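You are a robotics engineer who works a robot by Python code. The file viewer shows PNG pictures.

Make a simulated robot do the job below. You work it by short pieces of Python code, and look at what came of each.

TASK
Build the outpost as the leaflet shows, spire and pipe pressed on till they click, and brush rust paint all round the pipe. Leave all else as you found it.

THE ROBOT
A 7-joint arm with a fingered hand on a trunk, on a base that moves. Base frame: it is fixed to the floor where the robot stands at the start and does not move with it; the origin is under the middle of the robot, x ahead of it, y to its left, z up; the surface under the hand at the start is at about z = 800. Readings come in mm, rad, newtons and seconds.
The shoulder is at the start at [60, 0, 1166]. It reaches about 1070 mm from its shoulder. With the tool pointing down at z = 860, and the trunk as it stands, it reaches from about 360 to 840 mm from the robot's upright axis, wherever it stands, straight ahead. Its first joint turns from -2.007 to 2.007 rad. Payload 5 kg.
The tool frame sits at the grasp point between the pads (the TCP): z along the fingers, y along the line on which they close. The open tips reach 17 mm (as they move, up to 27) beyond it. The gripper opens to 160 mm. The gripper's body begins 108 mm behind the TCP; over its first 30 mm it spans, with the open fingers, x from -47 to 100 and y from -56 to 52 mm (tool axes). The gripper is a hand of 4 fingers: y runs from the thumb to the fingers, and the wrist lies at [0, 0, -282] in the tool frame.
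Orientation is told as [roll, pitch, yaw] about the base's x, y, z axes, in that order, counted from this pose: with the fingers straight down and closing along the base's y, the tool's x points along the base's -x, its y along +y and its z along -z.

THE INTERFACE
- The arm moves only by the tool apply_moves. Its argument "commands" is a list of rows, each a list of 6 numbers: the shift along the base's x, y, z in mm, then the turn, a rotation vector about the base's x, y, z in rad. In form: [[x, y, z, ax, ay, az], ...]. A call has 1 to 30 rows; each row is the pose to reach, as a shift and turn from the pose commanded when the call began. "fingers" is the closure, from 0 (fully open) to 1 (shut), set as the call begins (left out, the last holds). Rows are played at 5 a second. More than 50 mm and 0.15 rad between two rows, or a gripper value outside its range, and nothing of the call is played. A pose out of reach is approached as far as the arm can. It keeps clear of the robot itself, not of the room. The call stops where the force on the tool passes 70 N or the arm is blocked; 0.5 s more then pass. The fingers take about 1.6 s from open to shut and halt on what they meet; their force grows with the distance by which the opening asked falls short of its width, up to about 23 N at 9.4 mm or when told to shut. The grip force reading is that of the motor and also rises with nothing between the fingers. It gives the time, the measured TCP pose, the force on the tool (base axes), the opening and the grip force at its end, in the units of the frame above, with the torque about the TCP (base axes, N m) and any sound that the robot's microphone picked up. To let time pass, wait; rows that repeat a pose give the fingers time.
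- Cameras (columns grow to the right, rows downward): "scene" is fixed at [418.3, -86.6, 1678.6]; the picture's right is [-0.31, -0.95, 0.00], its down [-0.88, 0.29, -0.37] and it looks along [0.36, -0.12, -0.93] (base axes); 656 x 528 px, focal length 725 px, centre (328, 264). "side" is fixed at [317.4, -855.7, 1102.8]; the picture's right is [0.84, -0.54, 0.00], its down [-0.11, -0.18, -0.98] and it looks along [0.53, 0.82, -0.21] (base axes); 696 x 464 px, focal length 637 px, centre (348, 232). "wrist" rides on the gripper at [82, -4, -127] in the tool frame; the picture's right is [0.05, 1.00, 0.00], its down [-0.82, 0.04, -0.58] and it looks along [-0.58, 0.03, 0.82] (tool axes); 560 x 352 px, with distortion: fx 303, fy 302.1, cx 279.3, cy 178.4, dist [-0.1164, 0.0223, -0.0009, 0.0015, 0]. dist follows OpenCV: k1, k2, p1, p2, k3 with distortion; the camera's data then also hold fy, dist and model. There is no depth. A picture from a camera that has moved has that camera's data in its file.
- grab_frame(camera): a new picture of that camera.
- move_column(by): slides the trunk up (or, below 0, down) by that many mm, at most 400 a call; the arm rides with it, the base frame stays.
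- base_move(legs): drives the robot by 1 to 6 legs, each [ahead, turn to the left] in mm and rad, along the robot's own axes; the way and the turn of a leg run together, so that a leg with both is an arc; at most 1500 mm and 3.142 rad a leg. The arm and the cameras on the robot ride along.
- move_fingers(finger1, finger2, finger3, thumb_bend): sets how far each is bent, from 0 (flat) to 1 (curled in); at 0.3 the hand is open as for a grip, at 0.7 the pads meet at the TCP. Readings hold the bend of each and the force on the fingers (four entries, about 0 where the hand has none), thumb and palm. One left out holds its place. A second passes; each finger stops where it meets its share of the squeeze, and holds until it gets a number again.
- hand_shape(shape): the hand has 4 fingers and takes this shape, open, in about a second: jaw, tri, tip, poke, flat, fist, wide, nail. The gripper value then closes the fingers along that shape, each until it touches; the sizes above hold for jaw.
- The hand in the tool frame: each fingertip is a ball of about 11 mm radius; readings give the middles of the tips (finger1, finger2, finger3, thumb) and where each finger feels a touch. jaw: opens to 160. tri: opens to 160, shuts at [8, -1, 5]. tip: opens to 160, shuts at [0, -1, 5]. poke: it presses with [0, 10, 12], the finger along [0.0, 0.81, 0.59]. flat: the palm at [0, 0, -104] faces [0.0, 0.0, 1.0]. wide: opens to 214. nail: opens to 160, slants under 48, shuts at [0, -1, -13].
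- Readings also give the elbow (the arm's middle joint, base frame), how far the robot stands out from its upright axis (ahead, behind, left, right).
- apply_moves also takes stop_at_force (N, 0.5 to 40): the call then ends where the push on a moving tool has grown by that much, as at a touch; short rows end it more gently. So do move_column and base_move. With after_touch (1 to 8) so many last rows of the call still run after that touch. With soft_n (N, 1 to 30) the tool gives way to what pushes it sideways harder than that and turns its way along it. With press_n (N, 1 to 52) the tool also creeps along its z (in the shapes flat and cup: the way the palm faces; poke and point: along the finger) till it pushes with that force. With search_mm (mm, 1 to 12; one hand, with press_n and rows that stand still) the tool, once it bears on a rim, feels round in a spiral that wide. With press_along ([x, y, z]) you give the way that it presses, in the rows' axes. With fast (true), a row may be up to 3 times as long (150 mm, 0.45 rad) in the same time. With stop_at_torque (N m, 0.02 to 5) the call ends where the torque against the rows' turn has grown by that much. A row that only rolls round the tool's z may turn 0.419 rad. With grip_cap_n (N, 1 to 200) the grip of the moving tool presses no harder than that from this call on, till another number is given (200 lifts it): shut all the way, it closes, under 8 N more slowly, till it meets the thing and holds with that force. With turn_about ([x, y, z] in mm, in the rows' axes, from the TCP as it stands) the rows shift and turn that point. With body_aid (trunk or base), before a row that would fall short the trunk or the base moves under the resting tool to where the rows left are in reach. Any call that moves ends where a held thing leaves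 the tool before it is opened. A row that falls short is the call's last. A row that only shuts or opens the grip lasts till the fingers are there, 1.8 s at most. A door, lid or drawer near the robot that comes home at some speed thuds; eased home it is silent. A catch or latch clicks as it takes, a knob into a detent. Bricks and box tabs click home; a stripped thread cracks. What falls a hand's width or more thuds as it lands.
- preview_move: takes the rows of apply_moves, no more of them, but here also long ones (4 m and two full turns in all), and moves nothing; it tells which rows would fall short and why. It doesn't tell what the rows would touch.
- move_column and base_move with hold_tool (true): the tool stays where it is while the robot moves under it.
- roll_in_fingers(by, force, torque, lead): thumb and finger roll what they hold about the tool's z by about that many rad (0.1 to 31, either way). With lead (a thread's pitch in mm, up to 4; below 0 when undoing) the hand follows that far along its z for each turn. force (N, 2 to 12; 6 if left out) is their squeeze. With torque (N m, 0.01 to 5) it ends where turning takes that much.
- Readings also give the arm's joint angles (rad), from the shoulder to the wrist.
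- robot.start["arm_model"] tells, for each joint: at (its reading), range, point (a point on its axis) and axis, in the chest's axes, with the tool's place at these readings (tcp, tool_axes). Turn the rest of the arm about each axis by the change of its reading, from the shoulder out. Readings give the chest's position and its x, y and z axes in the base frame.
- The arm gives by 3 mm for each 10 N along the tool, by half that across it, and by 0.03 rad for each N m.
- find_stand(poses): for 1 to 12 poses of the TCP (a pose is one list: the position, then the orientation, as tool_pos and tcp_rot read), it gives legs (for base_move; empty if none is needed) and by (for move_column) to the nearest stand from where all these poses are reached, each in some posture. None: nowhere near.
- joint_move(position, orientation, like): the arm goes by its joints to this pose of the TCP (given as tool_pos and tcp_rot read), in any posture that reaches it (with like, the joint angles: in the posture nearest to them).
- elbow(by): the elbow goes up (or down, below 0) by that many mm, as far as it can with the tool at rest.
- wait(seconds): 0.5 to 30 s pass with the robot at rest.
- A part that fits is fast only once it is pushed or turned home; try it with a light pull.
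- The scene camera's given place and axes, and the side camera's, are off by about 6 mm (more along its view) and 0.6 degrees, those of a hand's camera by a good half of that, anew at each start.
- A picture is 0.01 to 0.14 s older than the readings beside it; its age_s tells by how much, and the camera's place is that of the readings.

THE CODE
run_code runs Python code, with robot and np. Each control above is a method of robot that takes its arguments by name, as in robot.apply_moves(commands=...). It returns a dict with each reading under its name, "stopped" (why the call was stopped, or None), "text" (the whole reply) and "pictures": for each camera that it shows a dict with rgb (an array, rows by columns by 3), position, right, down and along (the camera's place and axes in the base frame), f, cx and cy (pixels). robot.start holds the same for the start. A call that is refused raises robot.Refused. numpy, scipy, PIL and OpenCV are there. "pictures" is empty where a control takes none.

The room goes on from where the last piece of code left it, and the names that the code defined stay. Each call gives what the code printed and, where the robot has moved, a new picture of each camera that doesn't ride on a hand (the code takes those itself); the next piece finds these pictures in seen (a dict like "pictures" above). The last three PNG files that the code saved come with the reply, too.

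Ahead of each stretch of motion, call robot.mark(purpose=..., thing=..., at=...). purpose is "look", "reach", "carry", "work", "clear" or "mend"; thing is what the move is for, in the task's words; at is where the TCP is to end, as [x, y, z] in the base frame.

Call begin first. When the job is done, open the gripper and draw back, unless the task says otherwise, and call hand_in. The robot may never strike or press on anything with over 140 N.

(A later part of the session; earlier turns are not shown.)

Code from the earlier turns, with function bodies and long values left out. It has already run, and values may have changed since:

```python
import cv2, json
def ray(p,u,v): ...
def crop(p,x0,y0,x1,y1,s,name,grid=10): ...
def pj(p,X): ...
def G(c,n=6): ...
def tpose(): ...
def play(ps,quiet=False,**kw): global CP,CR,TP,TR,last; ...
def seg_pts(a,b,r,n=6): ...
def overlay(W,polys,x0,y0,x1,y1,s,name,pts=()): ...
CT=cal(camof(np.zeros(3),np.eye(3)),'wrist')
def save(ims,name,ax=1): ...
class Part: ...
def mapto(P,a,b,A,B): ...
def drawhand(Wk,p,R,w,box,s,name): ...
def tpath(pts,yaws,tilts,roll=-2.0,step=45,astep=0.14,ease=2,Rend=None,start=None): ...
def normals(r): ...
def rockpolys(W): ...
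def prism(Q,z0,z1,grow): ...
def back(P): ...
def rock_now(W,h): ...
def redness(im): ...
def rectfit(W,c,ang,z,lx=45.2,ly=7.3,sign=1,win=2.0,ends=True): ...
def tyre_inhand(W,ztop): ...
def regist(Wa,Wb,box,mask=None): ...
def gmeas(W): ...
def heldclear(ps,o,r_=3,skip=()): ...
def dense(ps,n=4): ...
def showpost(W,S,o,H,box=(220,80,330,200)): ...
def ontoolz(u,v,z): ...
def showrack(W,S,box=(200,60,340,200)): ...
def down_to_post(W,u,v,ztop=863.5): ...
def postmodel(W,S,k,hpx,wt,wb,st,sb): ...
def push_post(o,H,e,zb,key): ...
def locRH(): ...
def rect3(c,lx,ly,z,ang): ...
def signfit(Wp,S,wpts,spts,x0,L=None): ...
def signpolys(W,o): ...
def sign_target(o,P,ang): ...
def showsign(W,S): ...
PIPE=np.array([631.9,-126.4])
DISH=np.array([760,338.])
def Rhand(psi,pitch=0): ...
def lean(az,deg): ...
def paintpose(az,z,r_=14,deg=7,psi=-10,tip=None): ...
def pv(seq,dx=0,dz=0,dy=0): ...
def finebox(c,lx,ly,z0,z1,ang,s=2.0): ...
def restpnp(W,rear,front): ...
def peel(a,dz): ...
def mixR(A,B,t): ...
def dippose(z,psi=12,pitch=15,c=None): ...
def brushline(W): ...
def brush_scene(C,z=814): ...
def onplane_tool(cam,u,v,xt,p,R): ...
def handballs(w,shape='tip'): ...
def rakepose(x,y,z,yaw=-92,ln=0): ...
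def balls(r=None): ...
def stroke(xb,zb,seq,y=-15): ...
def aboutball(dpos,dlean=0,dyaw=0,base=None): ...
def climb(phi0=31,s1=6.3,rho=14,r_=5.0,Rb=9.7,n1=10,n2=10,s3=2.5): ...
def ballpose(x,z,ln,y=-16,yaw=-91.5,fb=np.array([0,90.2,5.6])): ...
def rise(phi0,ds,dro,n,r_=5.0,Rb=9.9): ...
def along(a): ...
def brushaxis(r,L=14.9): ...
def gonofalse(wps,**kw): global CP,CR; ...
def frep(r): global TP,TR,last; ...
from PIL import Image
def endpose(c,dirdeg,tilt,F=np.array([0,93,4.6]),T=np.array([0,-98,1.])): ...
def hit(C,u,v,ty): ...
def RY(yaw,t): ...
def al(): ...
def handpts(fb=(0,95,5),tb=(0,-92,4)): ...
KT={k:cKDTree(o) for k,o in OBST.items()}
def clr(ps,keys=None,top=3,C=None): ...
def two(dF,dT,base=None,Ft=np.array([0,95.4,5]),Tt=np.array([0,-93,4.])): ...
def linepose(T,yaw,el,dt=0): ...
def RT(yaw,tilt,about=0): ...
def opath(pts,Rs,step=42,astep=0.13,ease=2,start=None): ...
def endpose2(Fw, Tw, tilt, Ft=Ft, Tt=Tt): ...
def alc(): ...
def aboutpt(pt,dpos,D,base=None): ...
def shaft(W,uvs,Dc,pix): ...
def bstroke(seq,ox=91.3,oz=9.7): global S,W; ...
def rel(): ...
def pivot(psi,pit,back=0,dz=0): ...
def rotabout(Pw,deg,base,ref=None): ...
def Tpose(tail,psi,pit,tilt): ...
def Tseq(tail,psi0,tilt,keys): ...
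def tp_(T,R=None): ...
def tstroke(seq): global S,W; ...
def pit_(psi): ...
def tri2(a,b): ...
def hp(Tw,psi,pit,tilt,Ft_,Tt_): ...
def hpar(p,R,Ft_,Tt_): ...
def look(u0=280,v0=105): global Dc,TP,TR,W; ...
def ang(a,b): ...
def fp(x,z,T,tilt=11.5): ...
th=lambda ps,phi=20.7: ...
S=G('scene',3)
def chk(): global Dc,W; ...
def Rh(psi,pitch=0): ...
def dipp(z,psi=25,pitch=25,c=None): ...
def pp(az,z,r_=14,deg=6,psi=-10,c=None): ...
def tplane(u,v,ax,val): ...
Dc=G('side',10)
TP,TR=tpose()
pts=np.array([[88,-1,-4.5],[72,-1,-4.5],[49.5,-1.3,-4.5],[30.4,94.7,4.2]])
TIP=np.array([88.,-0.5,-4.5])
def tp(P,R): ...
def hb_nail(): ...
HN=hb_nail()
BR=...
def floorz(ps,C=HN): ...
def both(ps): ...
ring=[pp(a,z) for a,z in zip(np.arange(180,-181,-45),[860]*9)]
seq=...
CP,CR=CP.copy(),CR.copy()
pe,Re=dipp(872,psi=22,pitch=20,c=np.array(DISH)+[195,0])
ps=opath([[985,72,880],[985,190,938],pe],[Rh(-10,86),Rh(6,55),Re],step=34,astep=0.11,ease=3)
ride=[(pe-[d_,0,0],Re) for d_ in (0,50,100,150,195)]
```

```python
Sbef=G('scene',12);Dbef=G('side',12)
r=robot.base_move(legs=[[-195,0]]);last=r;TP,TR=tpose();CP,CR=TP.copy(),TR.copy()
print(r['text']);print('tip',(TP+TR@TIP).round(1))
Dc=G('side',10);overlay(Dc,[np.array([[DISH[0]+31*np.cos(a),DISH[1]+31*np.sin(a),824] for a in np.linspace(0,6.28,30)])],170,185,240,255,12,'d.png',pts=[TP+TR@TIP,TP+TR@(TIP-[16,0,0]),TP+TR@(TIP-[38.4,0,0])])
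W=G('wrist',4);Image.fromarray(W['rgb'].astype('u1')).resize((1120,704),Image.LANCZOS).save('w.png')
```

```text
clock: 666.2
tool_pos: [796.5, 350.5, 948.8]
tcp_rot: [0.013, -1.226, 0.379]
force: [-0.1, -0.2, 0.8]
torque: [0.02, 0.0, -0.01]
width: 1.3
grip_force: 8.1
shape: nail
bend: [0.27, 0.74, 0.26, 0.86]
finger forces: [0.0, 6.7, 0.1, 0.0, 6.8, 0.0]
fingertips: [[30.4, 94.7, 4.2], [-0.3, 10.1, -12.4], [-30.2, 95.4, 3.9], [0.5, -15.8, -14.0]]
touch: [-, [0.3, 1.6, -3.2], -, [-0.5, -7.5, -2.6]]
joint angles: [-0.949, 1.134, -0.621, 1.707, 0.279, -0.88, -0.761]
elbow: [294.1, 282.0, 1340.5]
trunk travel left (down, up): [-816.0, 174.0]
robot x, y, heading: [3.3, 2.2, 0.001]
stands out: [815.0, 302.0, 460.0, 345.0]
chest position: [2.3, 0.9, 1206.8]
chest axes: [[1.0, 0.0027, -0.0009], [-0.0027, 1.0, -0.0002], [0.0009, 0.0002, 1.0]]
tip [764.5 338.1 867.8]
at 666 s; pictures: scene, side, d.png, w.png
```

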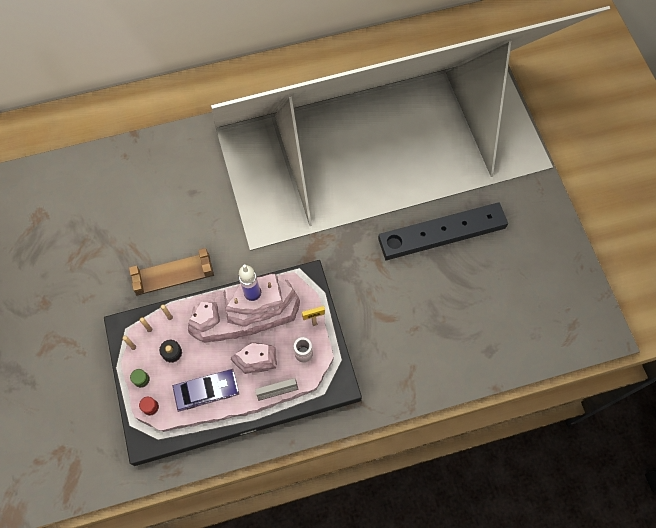

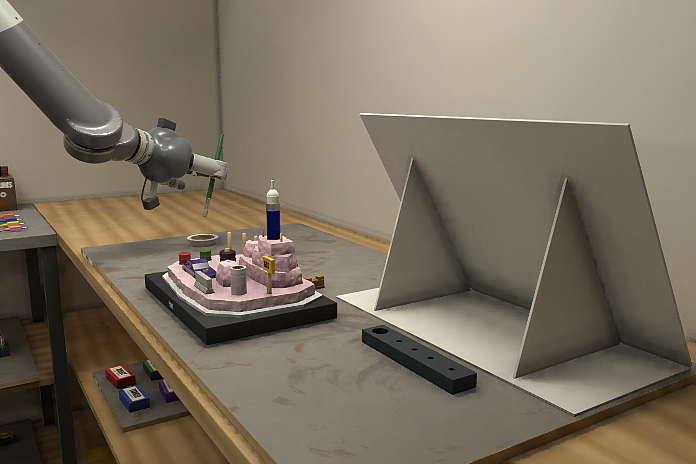

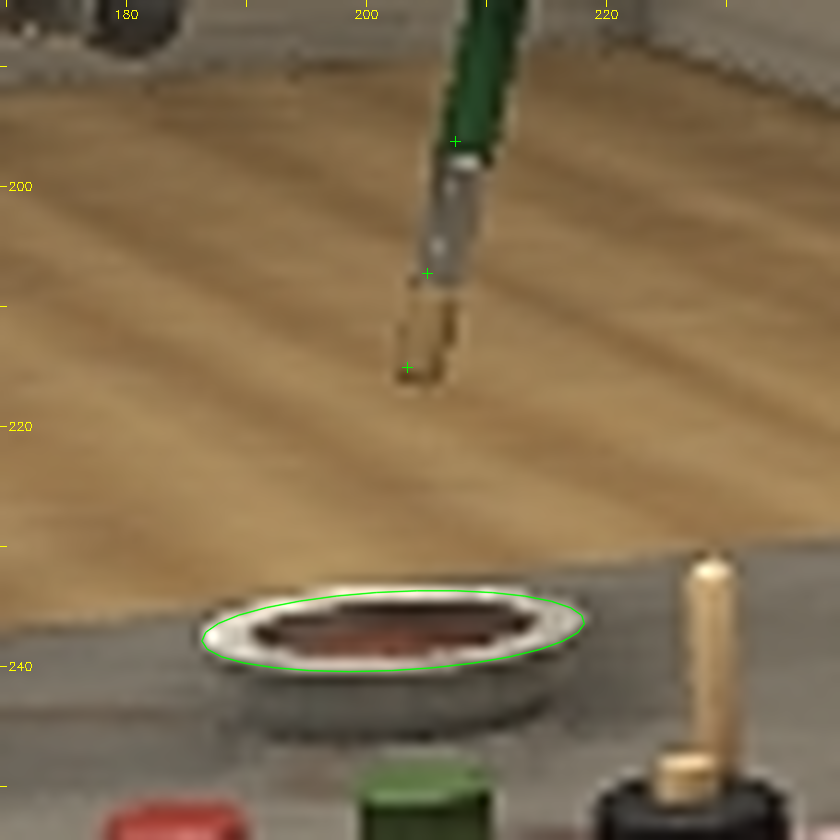

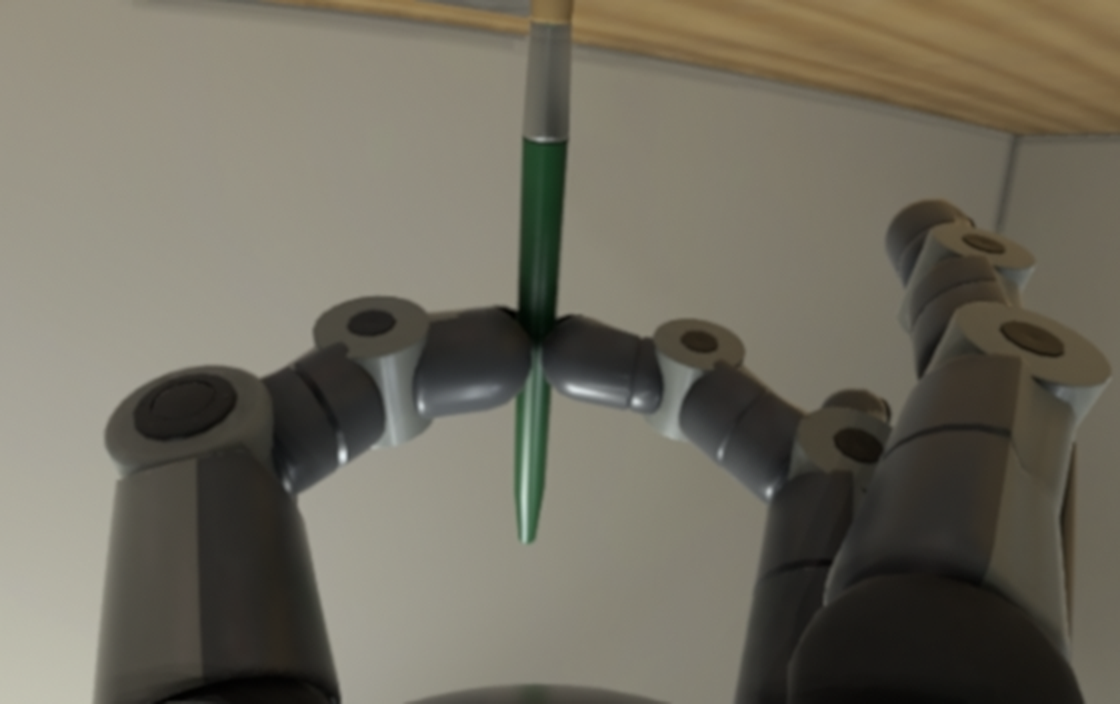

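```python
found=[]
def scan(nm,o,dep=0):
    if isinstance(o,dict):
        if 'rgb' in o and 'along' in o:
            X=np.array([*DISH,822])-o['position']
            if X@o['along']>30:
                uv=pj(o,[*DISH,822])[0];h,w=o['rgb'].shape[:2]
                ang_=np.degrees(np.arccos(X@o['along']/np.linalg.norm(X)))
                if -20<uv[0]<w+20 and -20<uv[1]<h+20 and w==560 and ang_<55: found.append((nm,o,uv.round(0),round(np.linalg.norm(X))))
        elif dep<2:
            for k,v in list(o.items()): scan(f'{nm}[{k!r}]',v,dep+1)
    elif isinstance(o,(list,tuple)) and dep<2 and len(o)<60:
        for i,v in enumerate(o): scan(f'{nm}[{i}]',v,dep+1)
for k,v in list(globals().items()):
    if not k.startswith('_') and k!='found': scan(k,v)
print([(f[0],f[2],f[3]) for f in found])
ims=[]
for nm,o,uv,dist in found[:4]:
    u,v=int(np.clip(uv[0],60,500)),int(np.clip(uv[1],45,307));cir=lambda r_,z:np.array([[DISH[0]+r_*np.cos(a),DISH[1]+r_*np.sin(a),z] for a in np.linspace(0,6.28,30)])
    overlay(o,[cir(31,824),cir(21,819)],u-60,v-45,u+60,v+45,5,'t.png');ims.append(np.array(Image.open('t.png')))
if ims: save(ims[:2],'a.png')
if len(ims)>2: save(ims[2:],'b.png')
```

```text
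[('W2', array([563., 132.]), 647), ('W6', array([ 28., 153.]), 451), ("V['W0']", array([559., 237.]), 644), ("V['W2']", array([563., 132.]), 647), ("V['W6']", array([ 28., 153.]), 451), ("V['W7']", array([226., 306.]), 292), ('items[5][1]', array([226., 306.]), 292), ('items[6][1]', array([226., 306.]), 292), ("VC['W0']", array([552., 237.]), 645), ("VC['W2']", array([558., 133.]), 647), ("VC['W6']", array([ 27., 151.]), 456), ("VC['W7']", array([220., 303.]), 296), ("VC['W8']", array([ -5., -19.]), 226), ('W7', array([226., 306.]), 292), ('W7c', array([220., 303.]), 296), ('W14', array([-13., -16.]), 215), ('W26', array([171., 342.]), 486), ('W27', array([168., 346.]), 487), ('W28', array([166., 352.]), 484), ('W29', array([172., 325.]), 501), ('W43', array([225., 332.]), 578), ('W48', array([223., 332.]), 577), ('W6c', array([ 27., 151.]), 456), ('W49', array([ 53., 110.]), 237), ('W49c', array([ 54., 113.]), 237), ('W50', array([ 23., 136.]), 210), ('W50c', array([ 22., 137.]), 211), ('W51', array([ 34., 123.]), 219), ('W59', array([226., 313.]), 598), ('W60', array([225., 312.]), 596), ('W61', array([139., 304.]), 381), ('W62', array([125., 340.]), 361), ('W63', array([125., 340.]), 361), ('W64', array([125., 341.]), 362), ('W65', array([141., 291.]), 387), ('Wt', array([125., 341.]), 362), ('W66', array([229., 311.]), 602), ('W67', array([228., 313.]), 597), ('W68', array([229., 315.]), 594), ('W69', array([229., 319.]), 593), ('W70', array([229., 318.]), 593), ('w', array([229., 318.]), 593), ('W80', array([ 10., 206.]), 321), ('W82', array([-11., 218.]), 313), ('W83', array([-11., 218.]), 313), ('W84', array([ 83., 274.]), 340), ('W85', array([ 71., 299.]), 330), ('c85', array([ 70., 300.]), 330), ('W86', array([ 71., 299.]), 330), ('W87', array([ 71., 293.]), 333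), ('W88', array([ 27., 272.]), 313), ('c88', array([ 28., 273.]), 313), ('W89', array([ 43., 282.]), 315), ('W90', array([ 42., 281.]), 315), ('W91', array([ 49., 270.]), 321), ('W92', array([511., 306.]), 530), ('W93', array([513., 307.]), 527), ('W94', array([519., 315.]), 523), ('W95', array([519., 315.]), 523), ('W96', array([276., 326.]), 392), ('W97', array([275., 352.]), 377), ('W98', array([275., 352.]), 377), ('W99', array([427., 345.]), 596), ('Wr', array([427., 345.]), 596), ('W100', array([431., 351.]), 591), ('W101', array([434., 358.]), 587), ('W102', array([433., 357.]), 587), ('obs[0][0]', array([125., 340.]), 361), ('obs[1][0]', array([276., 326.]), 392), ('obs[2][0]', array([275., 352.]), 377), ('obs[3][0]', array([229., 318.]), 593), ('W110', array([446., 250.]), 288), ('W111', array([464., 281.]), 273), ('W112', array([472., 296.]), 266), ('W113', array([464., 288.]), 270), ('W114', array([452., 256.]), 286), ('W119', array([161., 231.]), 245), ('W120', array([241., 289.]), 238), ('W121', array([239., 305.]), 232), ('W122', array([244., 281.]), 241), ('Wq', array([210., 361.]), 629), ('Wb0', array([285., 346.]), 469)]
at 666 s; pictures: t.png, a.png, b.png
```

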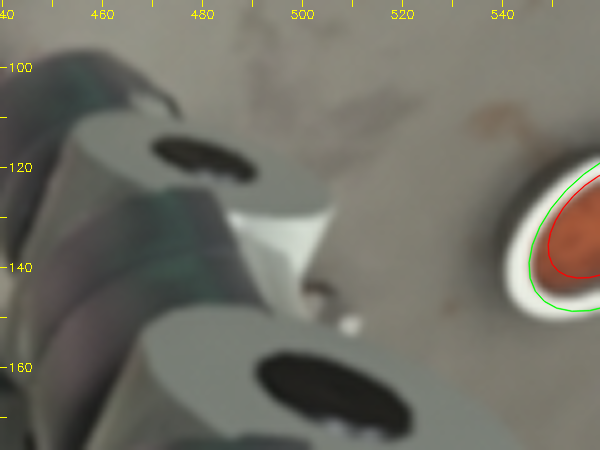

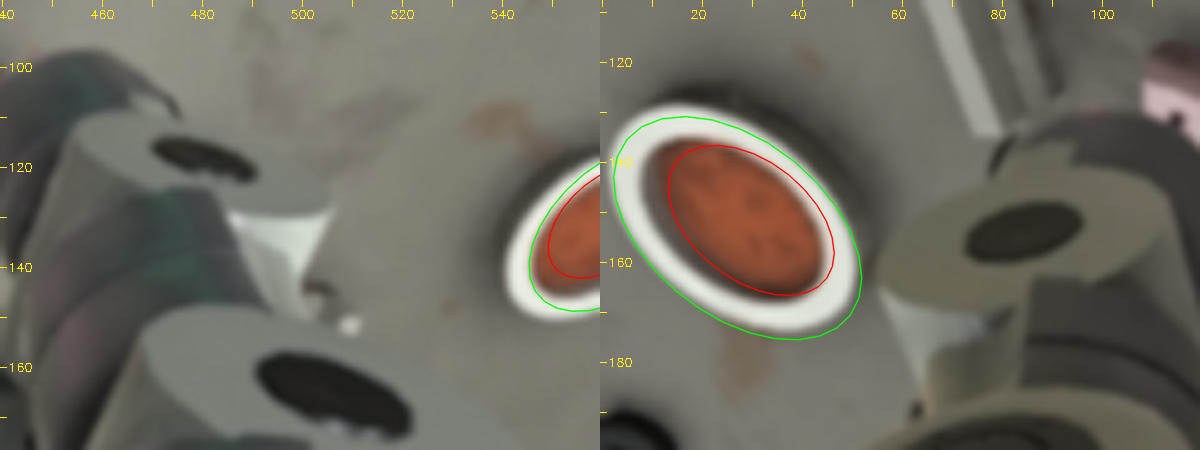

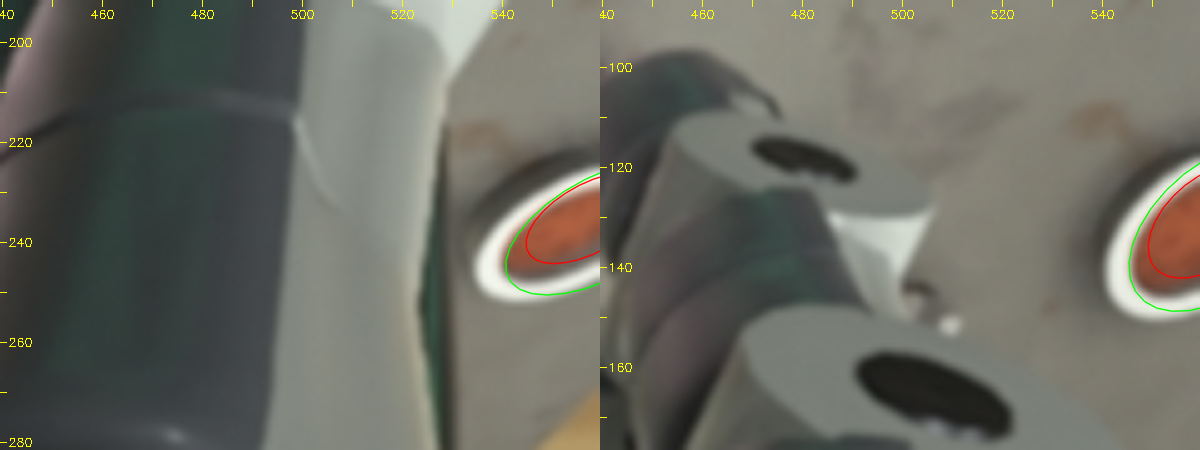

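```python
def tipnow(): return (TP+TR@TIP).round(1)
Rd=CR.copy();pd_=tp([*DISH,816.5],Rd)[0]
robot.mark(purpose='work',thing='rust paint',at=[float(x) for x in pd_])
r=play([tp([763,338,861],Rd),tp([761,338,846],Rd),tp([760,338,833],Rd),tp([760,338,827],Rd)]);print(tipnow())
r=play([tp([760,338,z],Rd) for z in (824,821.5,819.5,818,817,816.5)],stop_at_force=1.5);print(tipnow())
Dc=G('side',10);overlay(Dc,[],170,200,240,255,12,'d.png',pts=[TP+TR@TIP,TP+TR@(TIP-[16,0,0]),TP+TR@(TIP-[38.4,0,0])])
W=G('wrist',4);Image.fromarray(W['rgb'].astype('u1')).resize((1120,704),Image.LANCZOS).save('w.png')
```

```text
t 667.3 true [790.4 349.9 908.9] err [-1.2 -1.2  0.6] [-1. -1.  3.] F [-0.3, 0.1, 0.5] w 1.3 grip 8.3 ff [0.1, 6.7, 0.0, 0.0, 6.8, 0.1] 
   >> touch: [-, [0.0, 1.9, -2.9], -, [-0.4, -7.8, -2.5]]
[759.  336.6 827.6]
t 668.4 true [790.3 350.2 906.2] err [-1.3 -0.9  0. ] [ 1. -1.  3.] F [0.3, 0.9, 0.6] w 1.3 grip 8.4 ff [0.0, 7.0, 0.0, 0.0, 7.3, 0.0] STOP stopped in row 3: the force on the tool changed by as much as was aske
   >> touch: [-, [0.5, 2.1, -4.0], -, [-0.1, -6.5, -4.2]]
[758.8 337.1 825. ]
at 668 s; pictures: scene, side, d.png, w.png
```

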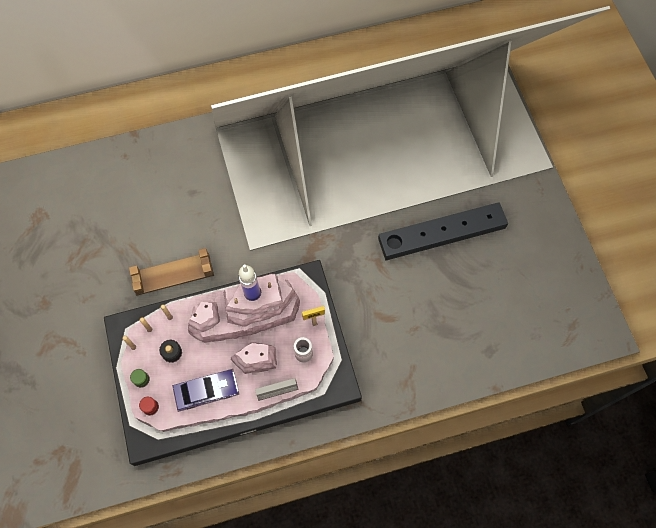

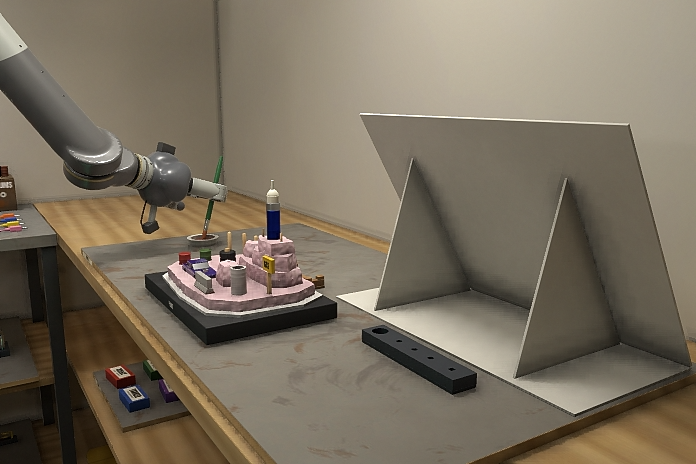

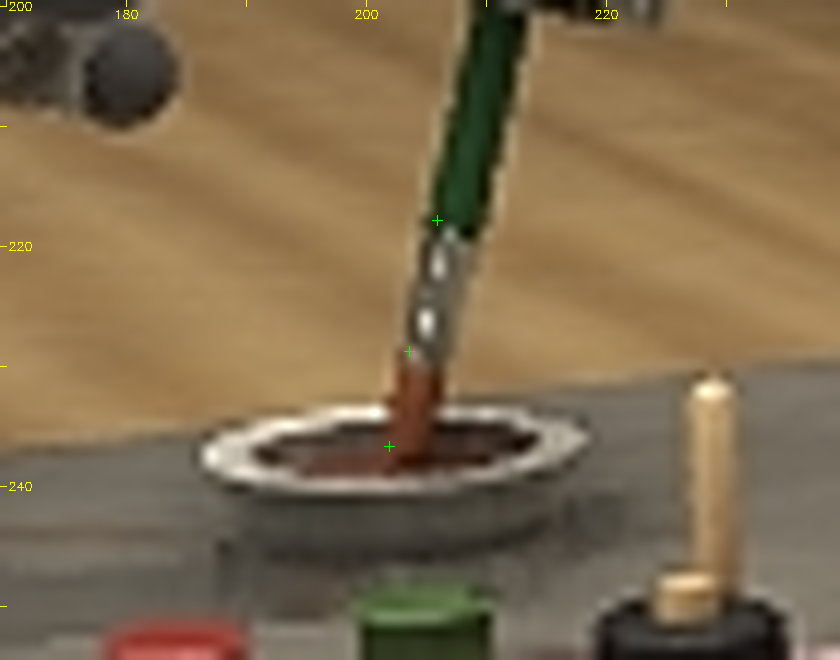

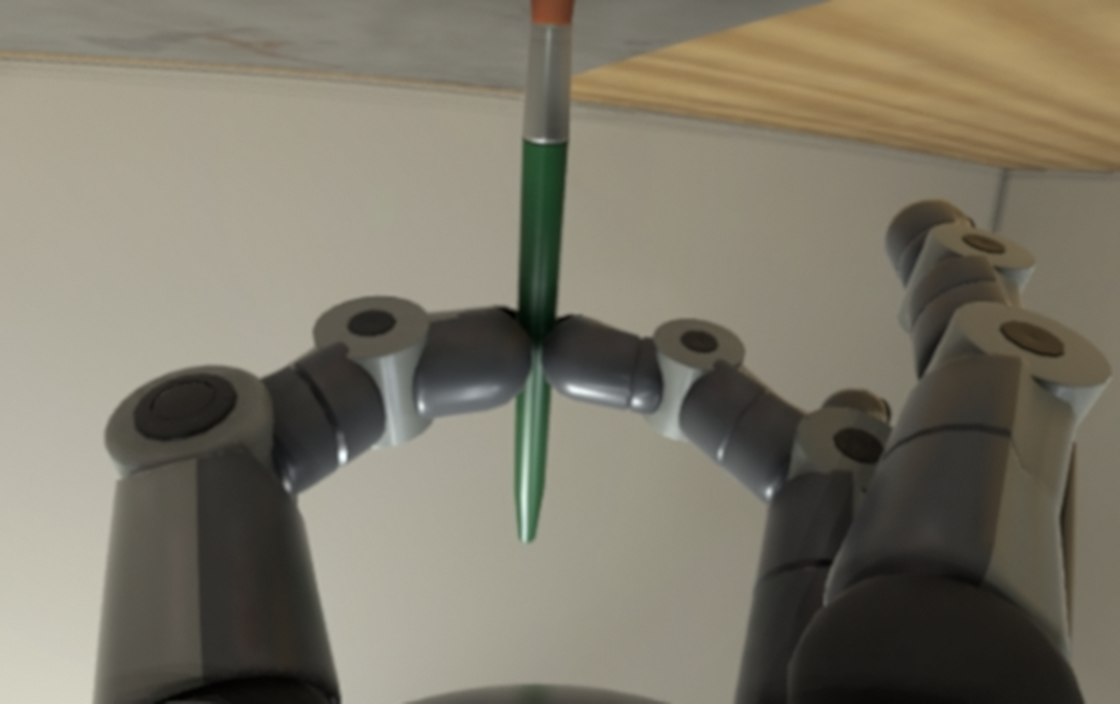

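```python
PSI=8
def pp(az,z,r_=14,deg=6,psi=None,c=None):
    c=PIPE if c is None else c;psi=PSI if psi is None else psi
    R=lean(az,deg)@Rh(psi);P=np.array([*(c+r_*np.array([np.cos(np.radians(az)),np.sin(np.radians(az))])),z]);return P-R@TIP,R
way=[tp([758,336,850],Rd),tp([735,280,895],Rh(20,17)),tp([670,110,915],Rh(14,9)),tp([625,-60,916],Rh(10,2)),pp(-135,905,r_=23,deg=4),pp(-125,880,r_=21,deg=5)]
ps=opath([w[0] for w in way],[w[1] for w in way],step=38,astep=0.1,ease=3)
print(len(ps),pv(ps));both(ps)
print(np.array([p+R@TIP for p,R in ps]).round(0).tolist())
```

```text
19 every row is in reach
hand clear [('board', 50.3), ('rockL', 58.0), ('foam', 59.7), ('barrier', 60.7)]
brush clear [('pipe', 7.7), ('foam', 27.5), ('dish', 29.2), ('barrier', 36.5)]
mat 37.0 22.1
[[760.0, 338.0, 834.0], [758.0, 335.0, 853.0], [751.0, 320.0, 874.0], [740.0, 292.0, 891.0], [727.0, 260.0, 900.0], [714.0, 227.0, 906.0], [701.0, 195.0, 910.0], [688.0, 162.0, 913.0], [676.0, 128.0, 915.0], [665.0, 94.0, 915.0], [654.0, 59.0, 916.0], [644.0, 24.0, 916.0], [635.0, -11.0, 916.0], [627.0, -46.0, 916.0], [622.0, -81.0, 915.0], [618.0, -116.0, 912.0], [616.0, -141.0, 906.0], [618.0, -144.0, 889.0], [620.0, -144.0, 880.0]]
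at 668 s; pictures: scene, side
```

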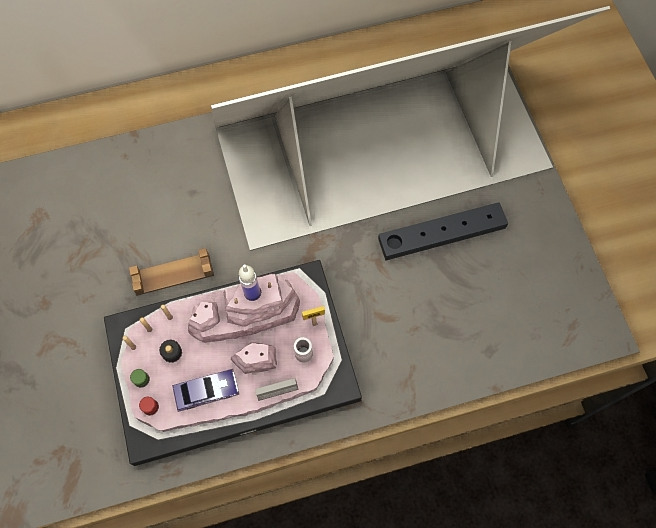

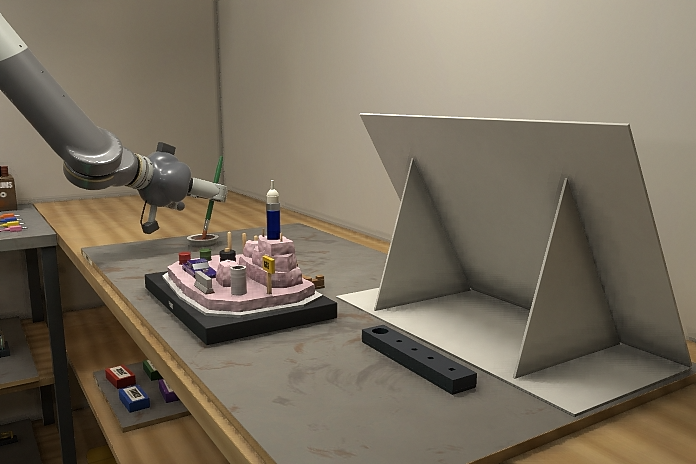

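```python
ps3=ps[:16]+[pp(-145,909,r_=22,deg=3.3),pp(-130,901,r_=23,deg=4),pp(-125,889,r_=22,deg=4.6),pp(-125,877,r_=21.5,deg=5),pp(-125,870,r_=21,deg=5),pp(-125,868,r_=21,deg=5)]
robot.mark(purpose='carry',thing='brush',at=[float(x) for x in ps3[-1][0]])
r=play(ps3+[ps3[-1]]);print(tipnow(),r['joint angles'] if 'joint angles' in r else '')
cir=lambda r_,z,c=None:np.array([[(PIPE if c is None else c)[0]+r_*np.cos(a),(PIPE if c is None else c)[1]+r_*np.sin(a),z] for a in np.linspace(0,6.2832,40)])
def pchk(ov=True):
    global W,Dc,S
    Dc=G('side',10);W=G('wrist',8);S=G('scene',6)
    pts=[TP+TR@TIP,TP+TR@(TIP-[16,0,0]),TP+TR@(TIP-[38.4,0,0])] if ov else []
    overlay(Dc,[cir(10.3,886.3),cir(10.3,852.7)] if ov else [],210,240,270,305,14,'d.png',pts=pts)
    overlay(W,[cir(10.3,886.3)] if ov else [],200,0,360,100,7,'w.png',pts=pts[1:])
    crop(S,270,310,340,380,12,'s.png')
pchk()
```

```text
t 673.0 true [ 618.1 -147.8  955.7] err [-1.7  0.9 -0.2] [-6. -2.  4.] F [-0.5, -0.3, 0.8] w 1.2 grip 7.5 ff [0.0, 7.0, 0.0, 0.0, 7.4, 0.1] 
   >> touch: [-, [0.4, 1.9, -4.5], -, [0.7, -6.6, -4.0]]
[ 618.3 -143.2  867.7] [0.108, 1.241, -0.421, 2.185, 0.785, -2.707, -0.075]
at 673 s; pictures: scene, side, d.png, w.png, s.png
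```

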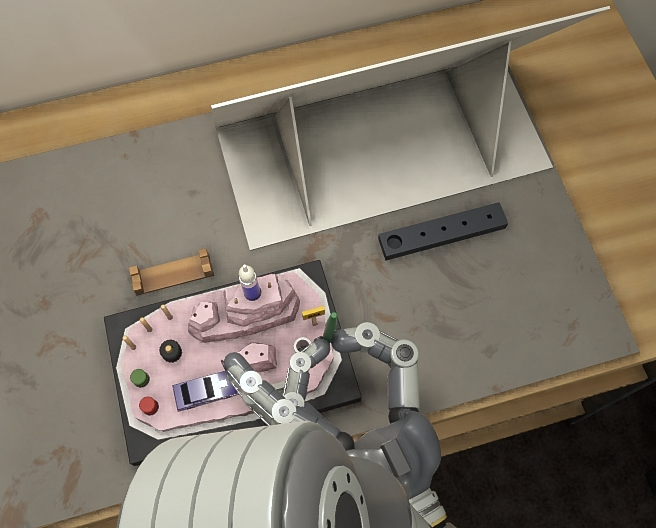

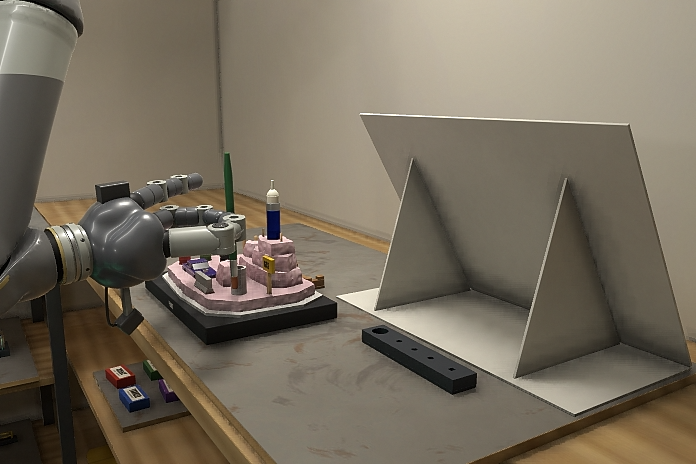

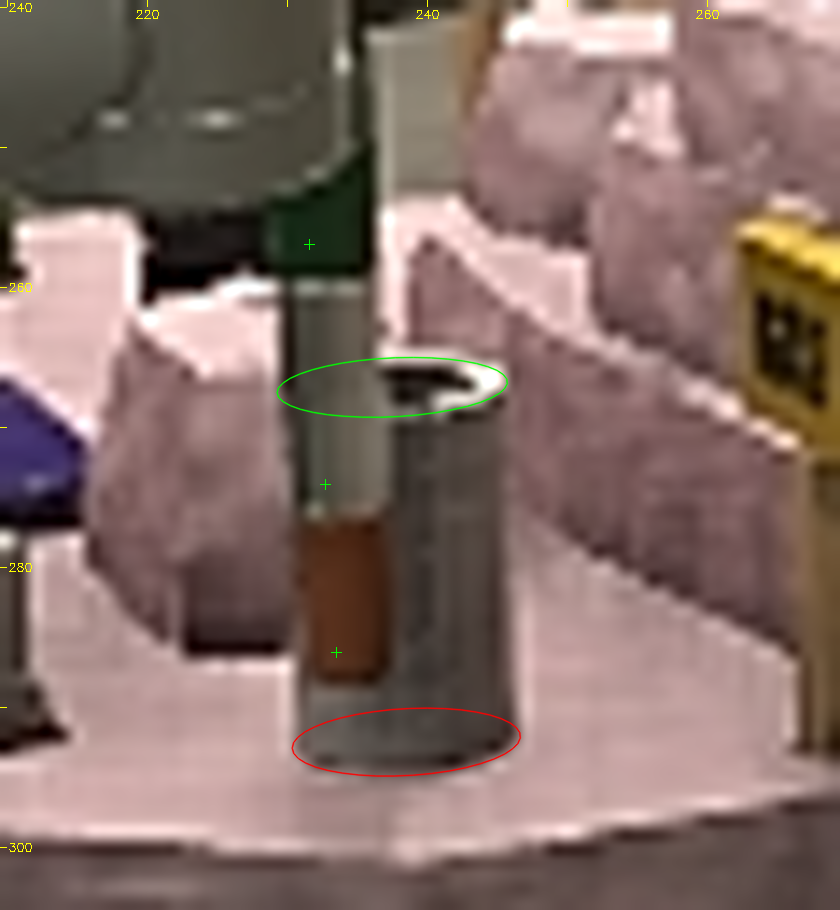

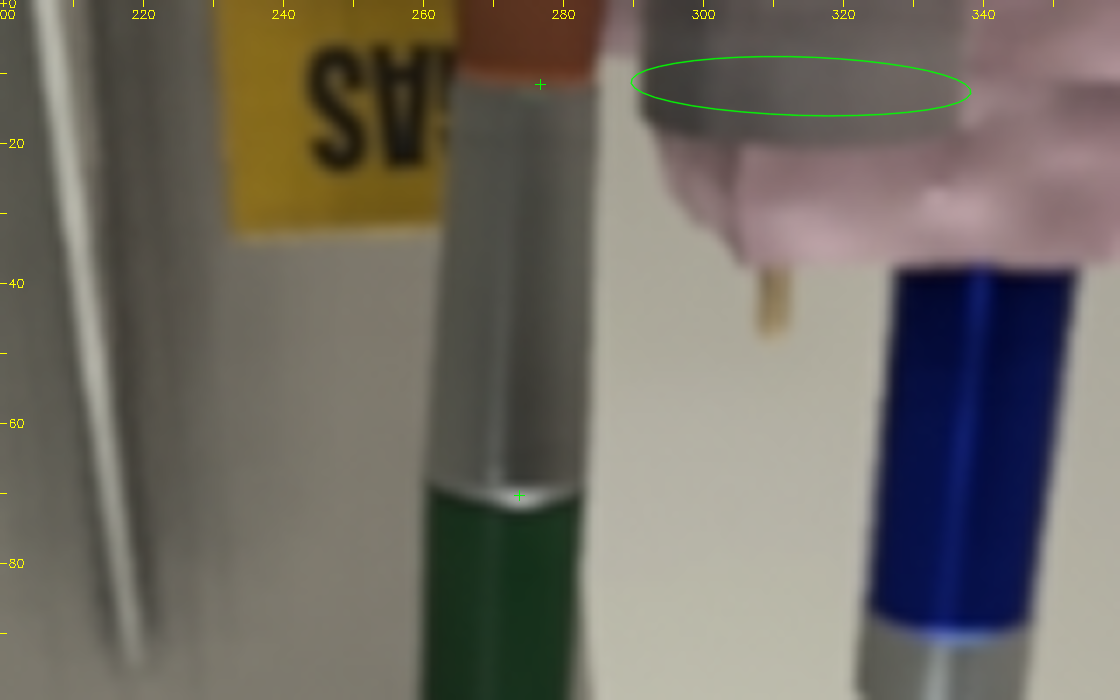

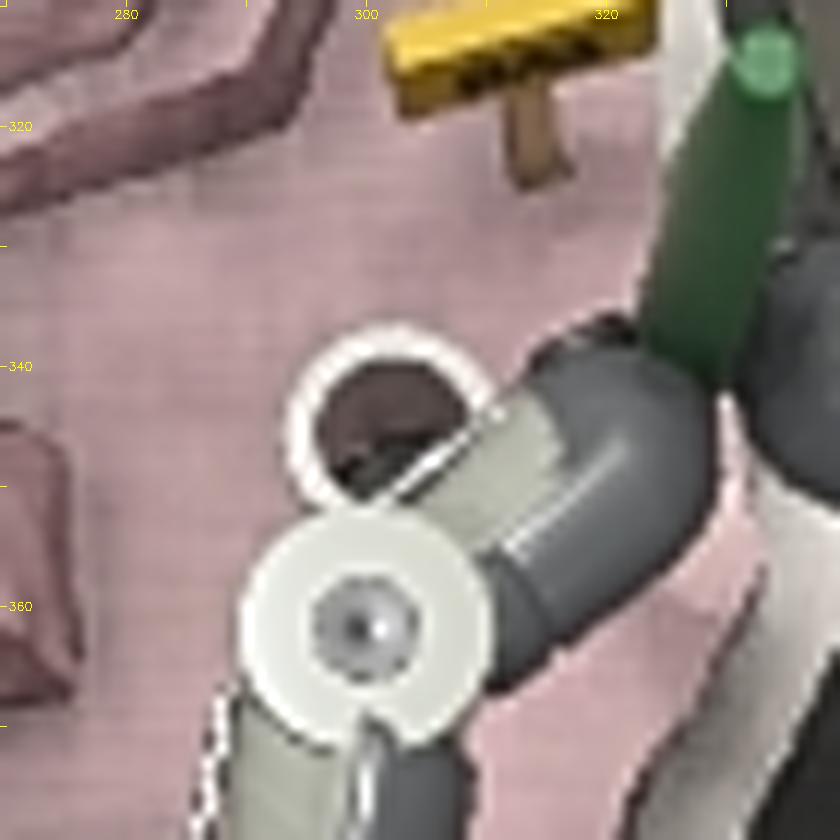

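```python
TIP=np.array([88.,-1.1,-4.5]);BR=(np.array([[x,-1.1,-4.5] for x in np.linspace(-80,84,42)]),BR[1])
OFF=np.array([0.6,-0.95,2.0])   # command minus true tip
def pq(az,z,r_=11.8,deg=8,psi=None):
    p,R=pp(az,z,r_,deg,psi);return p+OFF,R
ring=[pq(-125,866,17.5,6.3),pq(-120,866,14,7.4),pq(-112,866,12.2)]+[pq(a,866) for a in np.arange(-100,256,15)]
print(len(ring),pv(ring));both([(p-OFF,R) for p,R in ring])
for z in (857,878): print(z,pv([pq(a,z) for a in np.arange(-115,256,15)]));both([pp(a,z,11.8,8) for a in np.arange(-115,256,15)])
```

```text
27 every row is in reach
hand clear [('car', 30.5), ('slab3', 30.9), ('board', 35.5), ('tower', 38.1)]
brush clear [('pipe', -1.4), ('sign', 9.6), ('foam', 13.5), ('barrier', 15.6)]
mat 19.9 54.0
857 every row is in reach
hand clear [('car', 21.5), ('slab3', 27.0), ('board', 30.4), ('rockL', 31.0)]
brush clear [('pipe', -1.8), ('foam', 4.5), ('sign', 8.4), ('barrier', 14.4)]
mat 13.4 45.0
878 every row is in reach
hand clear [('slab3', 37.7), ('tower', 38.1), ('board', 42.2), ('car', 42.5)]
brush clear [('pipe', -1.7), ('sign', 12.3), ('barrier', 18.8), ('rockL', 21.2)]
mat 29.6 66.0
at 673 s; pictures: scene, side
```

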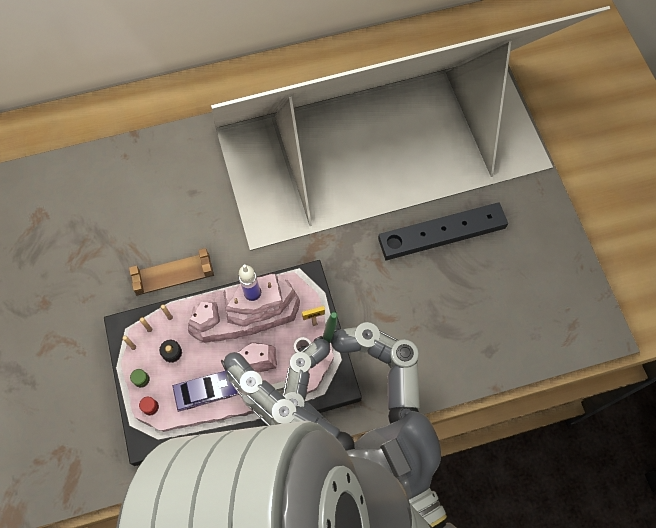

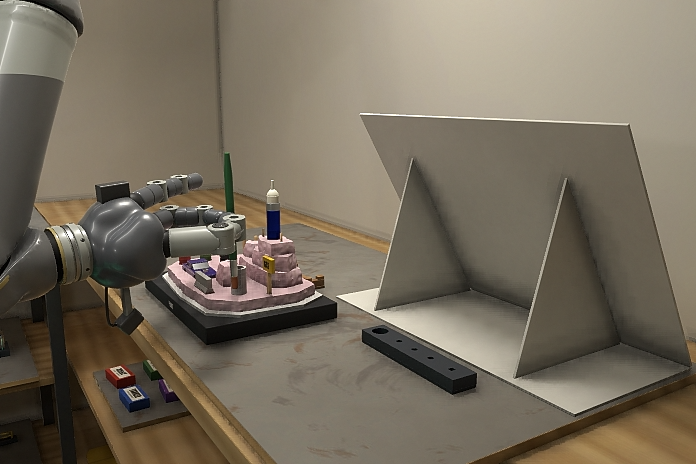

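```python
robot.mark(purpose='work',thing='pipe',at=[float(x) for x in ring[-1][0]])
r=play(ring[:9]+[ring[8]]);print(tipnow(),(ring[8][0]+ring[8][1]@TIP).round(1),r['joint angles']);pchk()
```

```text
t 675.4 true [ 658.  -138.3  954.7] err [-0.6 -2.5  0. ] [ 5. -4.  2.] F [0.5, 0.4, -0.1] w 1.2 grip 8.0 ff [0.0, 7.3, 0.0, 0.1, 7.7, 0.2] 
   >> touch: [-, [-0.6, 1.4, -4.0], -, [-0.6, -6.2, -3.7]]
[ 643.  -134.5  868. ] [ 643.2 -132.3  868. ] [-0.19, 1.232, -0.663, 2.194, 0.572, -2.253, -0.126]
at 675 s; pictures: scene, side, d.png, w.png, s.png
```

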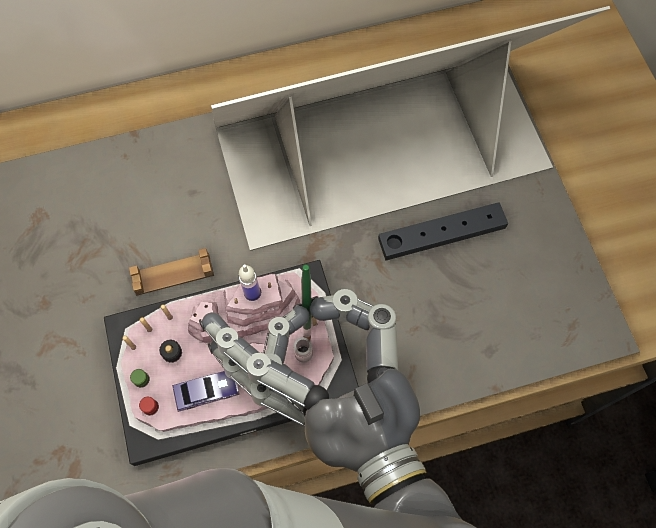

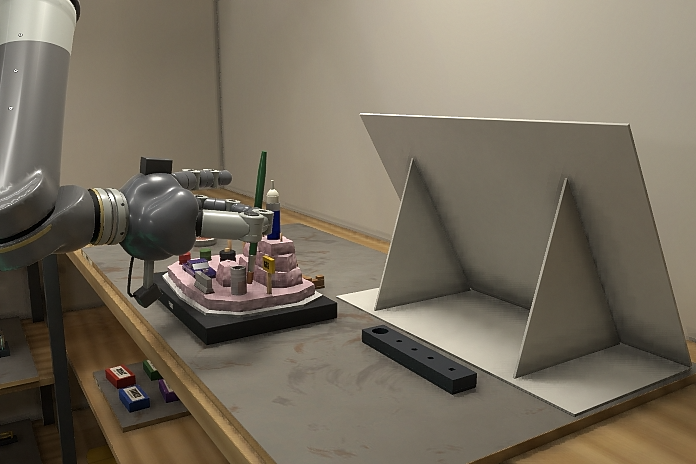

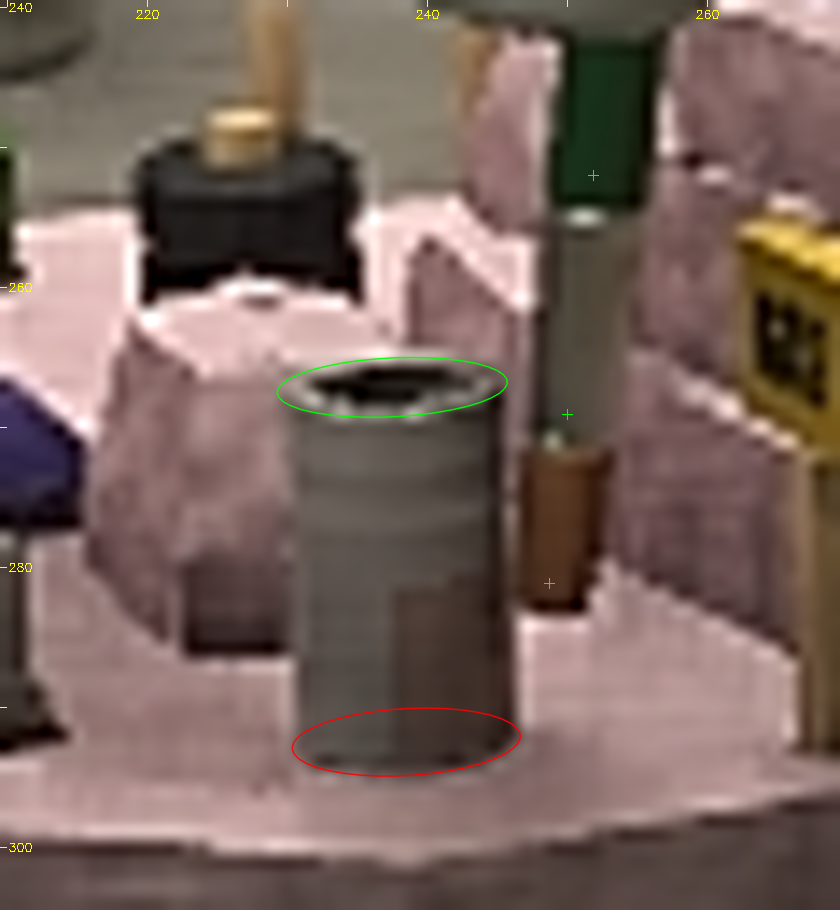

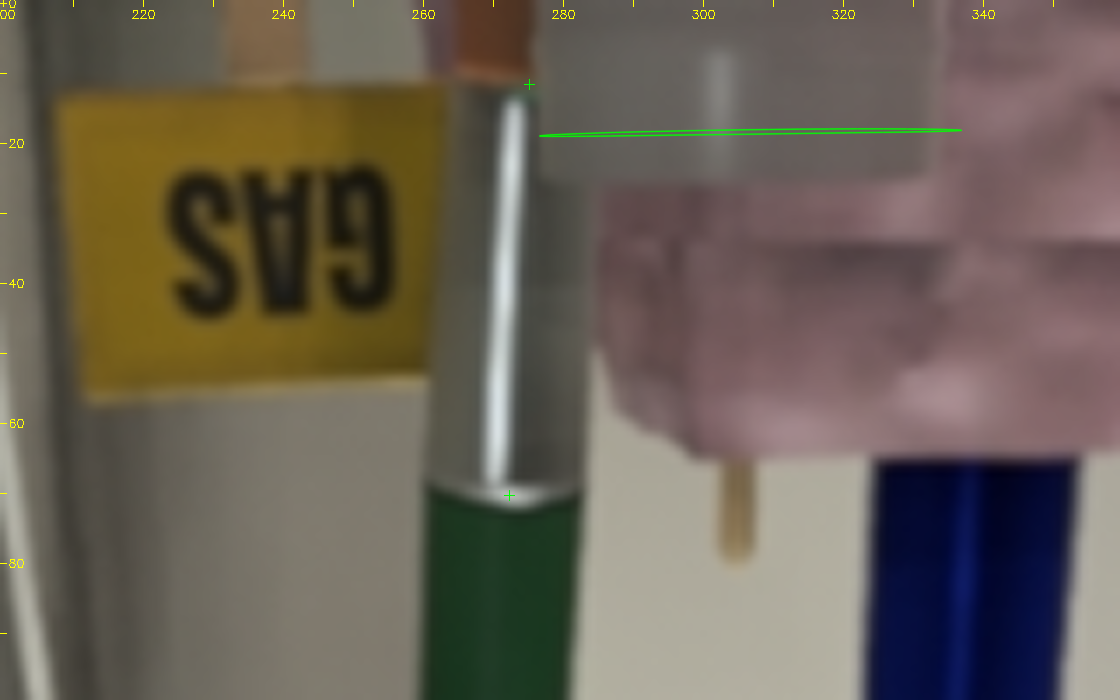

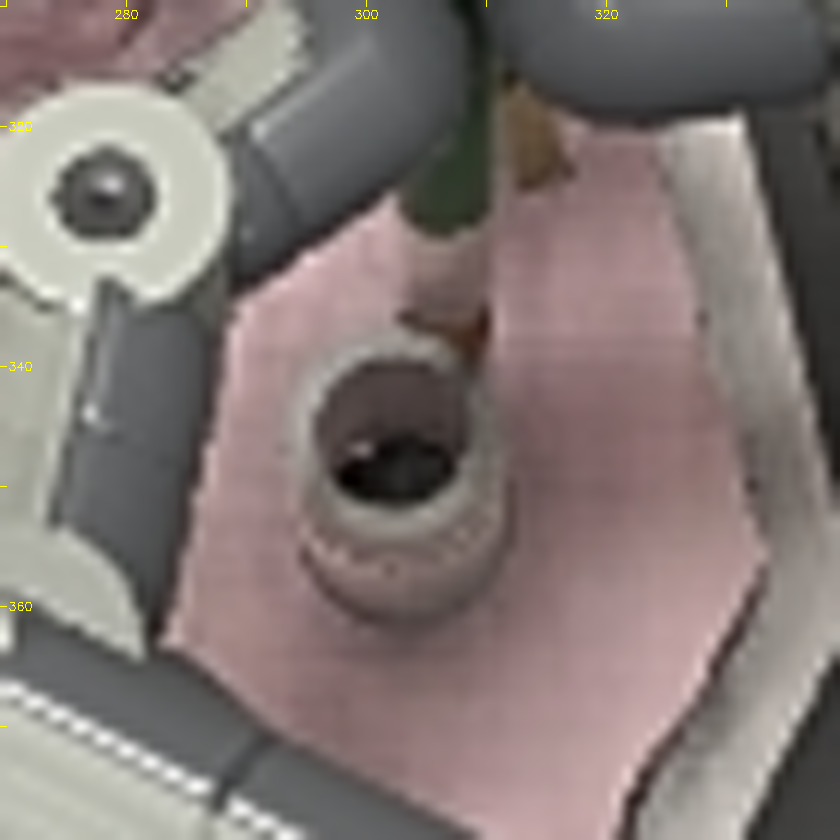

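```python
def unwrap(C,a0,a1,c=None,r_=10.0,sc=4,zs=(851,888)):
    c=PIPE if c is None else c
    az=np.radians(np.arange(a0,a1,1.));z=np.arange(zs[1],zs[0],-0.2);A,Z=np.meshgrid(az,z)
    uv=pj(C,np.stack([c[0]+r_*np.cos(A).ravel(),c[1]+r_*np.sin(A).ravel(),Z.ravel()],1)).reshape(*A.shape,2).astype('f4')
    return cv2.remap(C['rgb'].astype('f4'),uv[...,0],uv[...,1],cv2.INTER_LINEAR)
def redrep(C,a0,a1,st=10):
    U=unwrap(C,a0,a1+1);out=[]
    for z0,z1 in ((881,873),(866,858)):
        b=U[int((888-z0)/0.2):int((888-z1)/0.2)].mean(0);out.append([round(float(b[i,0]/b[i,1]),2) for i in range(0,a1-a0+1,st)])
    print('az ',list(range(a0,a1+1,st)));print('up ',out[0]);print('low',out[1])
Dc=G('side',30)
redrep(Dbef,-175,-45);redrep(Dc,-175,-45)
print(Dc['rgb'][287,229:249].round(0).tolist());print(Dc['rgb'][275,229:249].round(0).tolist());print('bristle',Dc['rgb'][277,248:251])
ims=[np.clip(unwrap(C,-190,-35)*2,0,255).astype('u1') for C in (Dbef,Dc)];save([cv2.resize(i,None,fx=3,fy=3) for i in ims],'a.png')
```

```text
az  [-175, -165, -155, -145, -135, -125, -115, -105, -95, -85, -75, -65, -55, -45]
up  [1.14, 1.12, 1.1, 1.09, 1.09, 1.09, 1.09, 1.1, 1.11, 1.13, 1.14, 1.17, 1.2, 1.22]
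low [1.15, 1.13, 1.1, 1.1, 1.1, 1.1, 1.1, 1.11, 1.12, 1.14, 1.16, 1.21, 1.27, 1.24]
az  [-175, -165, -155, -145, -135, -125, -115, -105, -95, -85, -75, -65, -55, -45]
up  [1.16, 1.13, 1.11, 1.09, 1.09, 1.09, 1.09, 1.1, 1.11, 1.13, 1.14, 1.17, 1.3, 1.32]
low [1.15, 1.13, 1.1, 1.09, 1.09, 1.12, 1.23, 1.27, 1.29, 1.32, 1.33, 1.39, 1.52, 1.4]
[[190, 166, 163], [195, 174, 170], [93, 79, 75], [79, 70, 64], [81, 74, 68], [80, 73, 67], [78, 71, 66], [79, 72, 67], [80, 71, 65], [65, 53, 47], [70, 55, 49], [69, 54, 48], [64, 49, 42], [63, 48, 42], [62, 47, 41], [62, 46, 40], [58, 39, 34], [86, 62, 58], [193, 163, 161], [189, 155, 154]]
[[135, 108, 106], [139, 119, 115], [107, 93, 87], [104, 94, 87], [101, 92, 85], [98, 90, 83], [95, 87, 79], [93, 86, 78], [90, 82, 75], [87, 80, 72], [84, 76, 69], [83, 75, 67], [79, 71, 63], [74, 65, 58], [69, 61, 54], [67, 58, 52], [52, 40, 34], [91, 72, 65], [55, 30, 19], [78, 50, 33]]
bristle [[76 48 31]
 [80 50 31]
 [82 51 32]]
at 675 s; pictures: a.png
```

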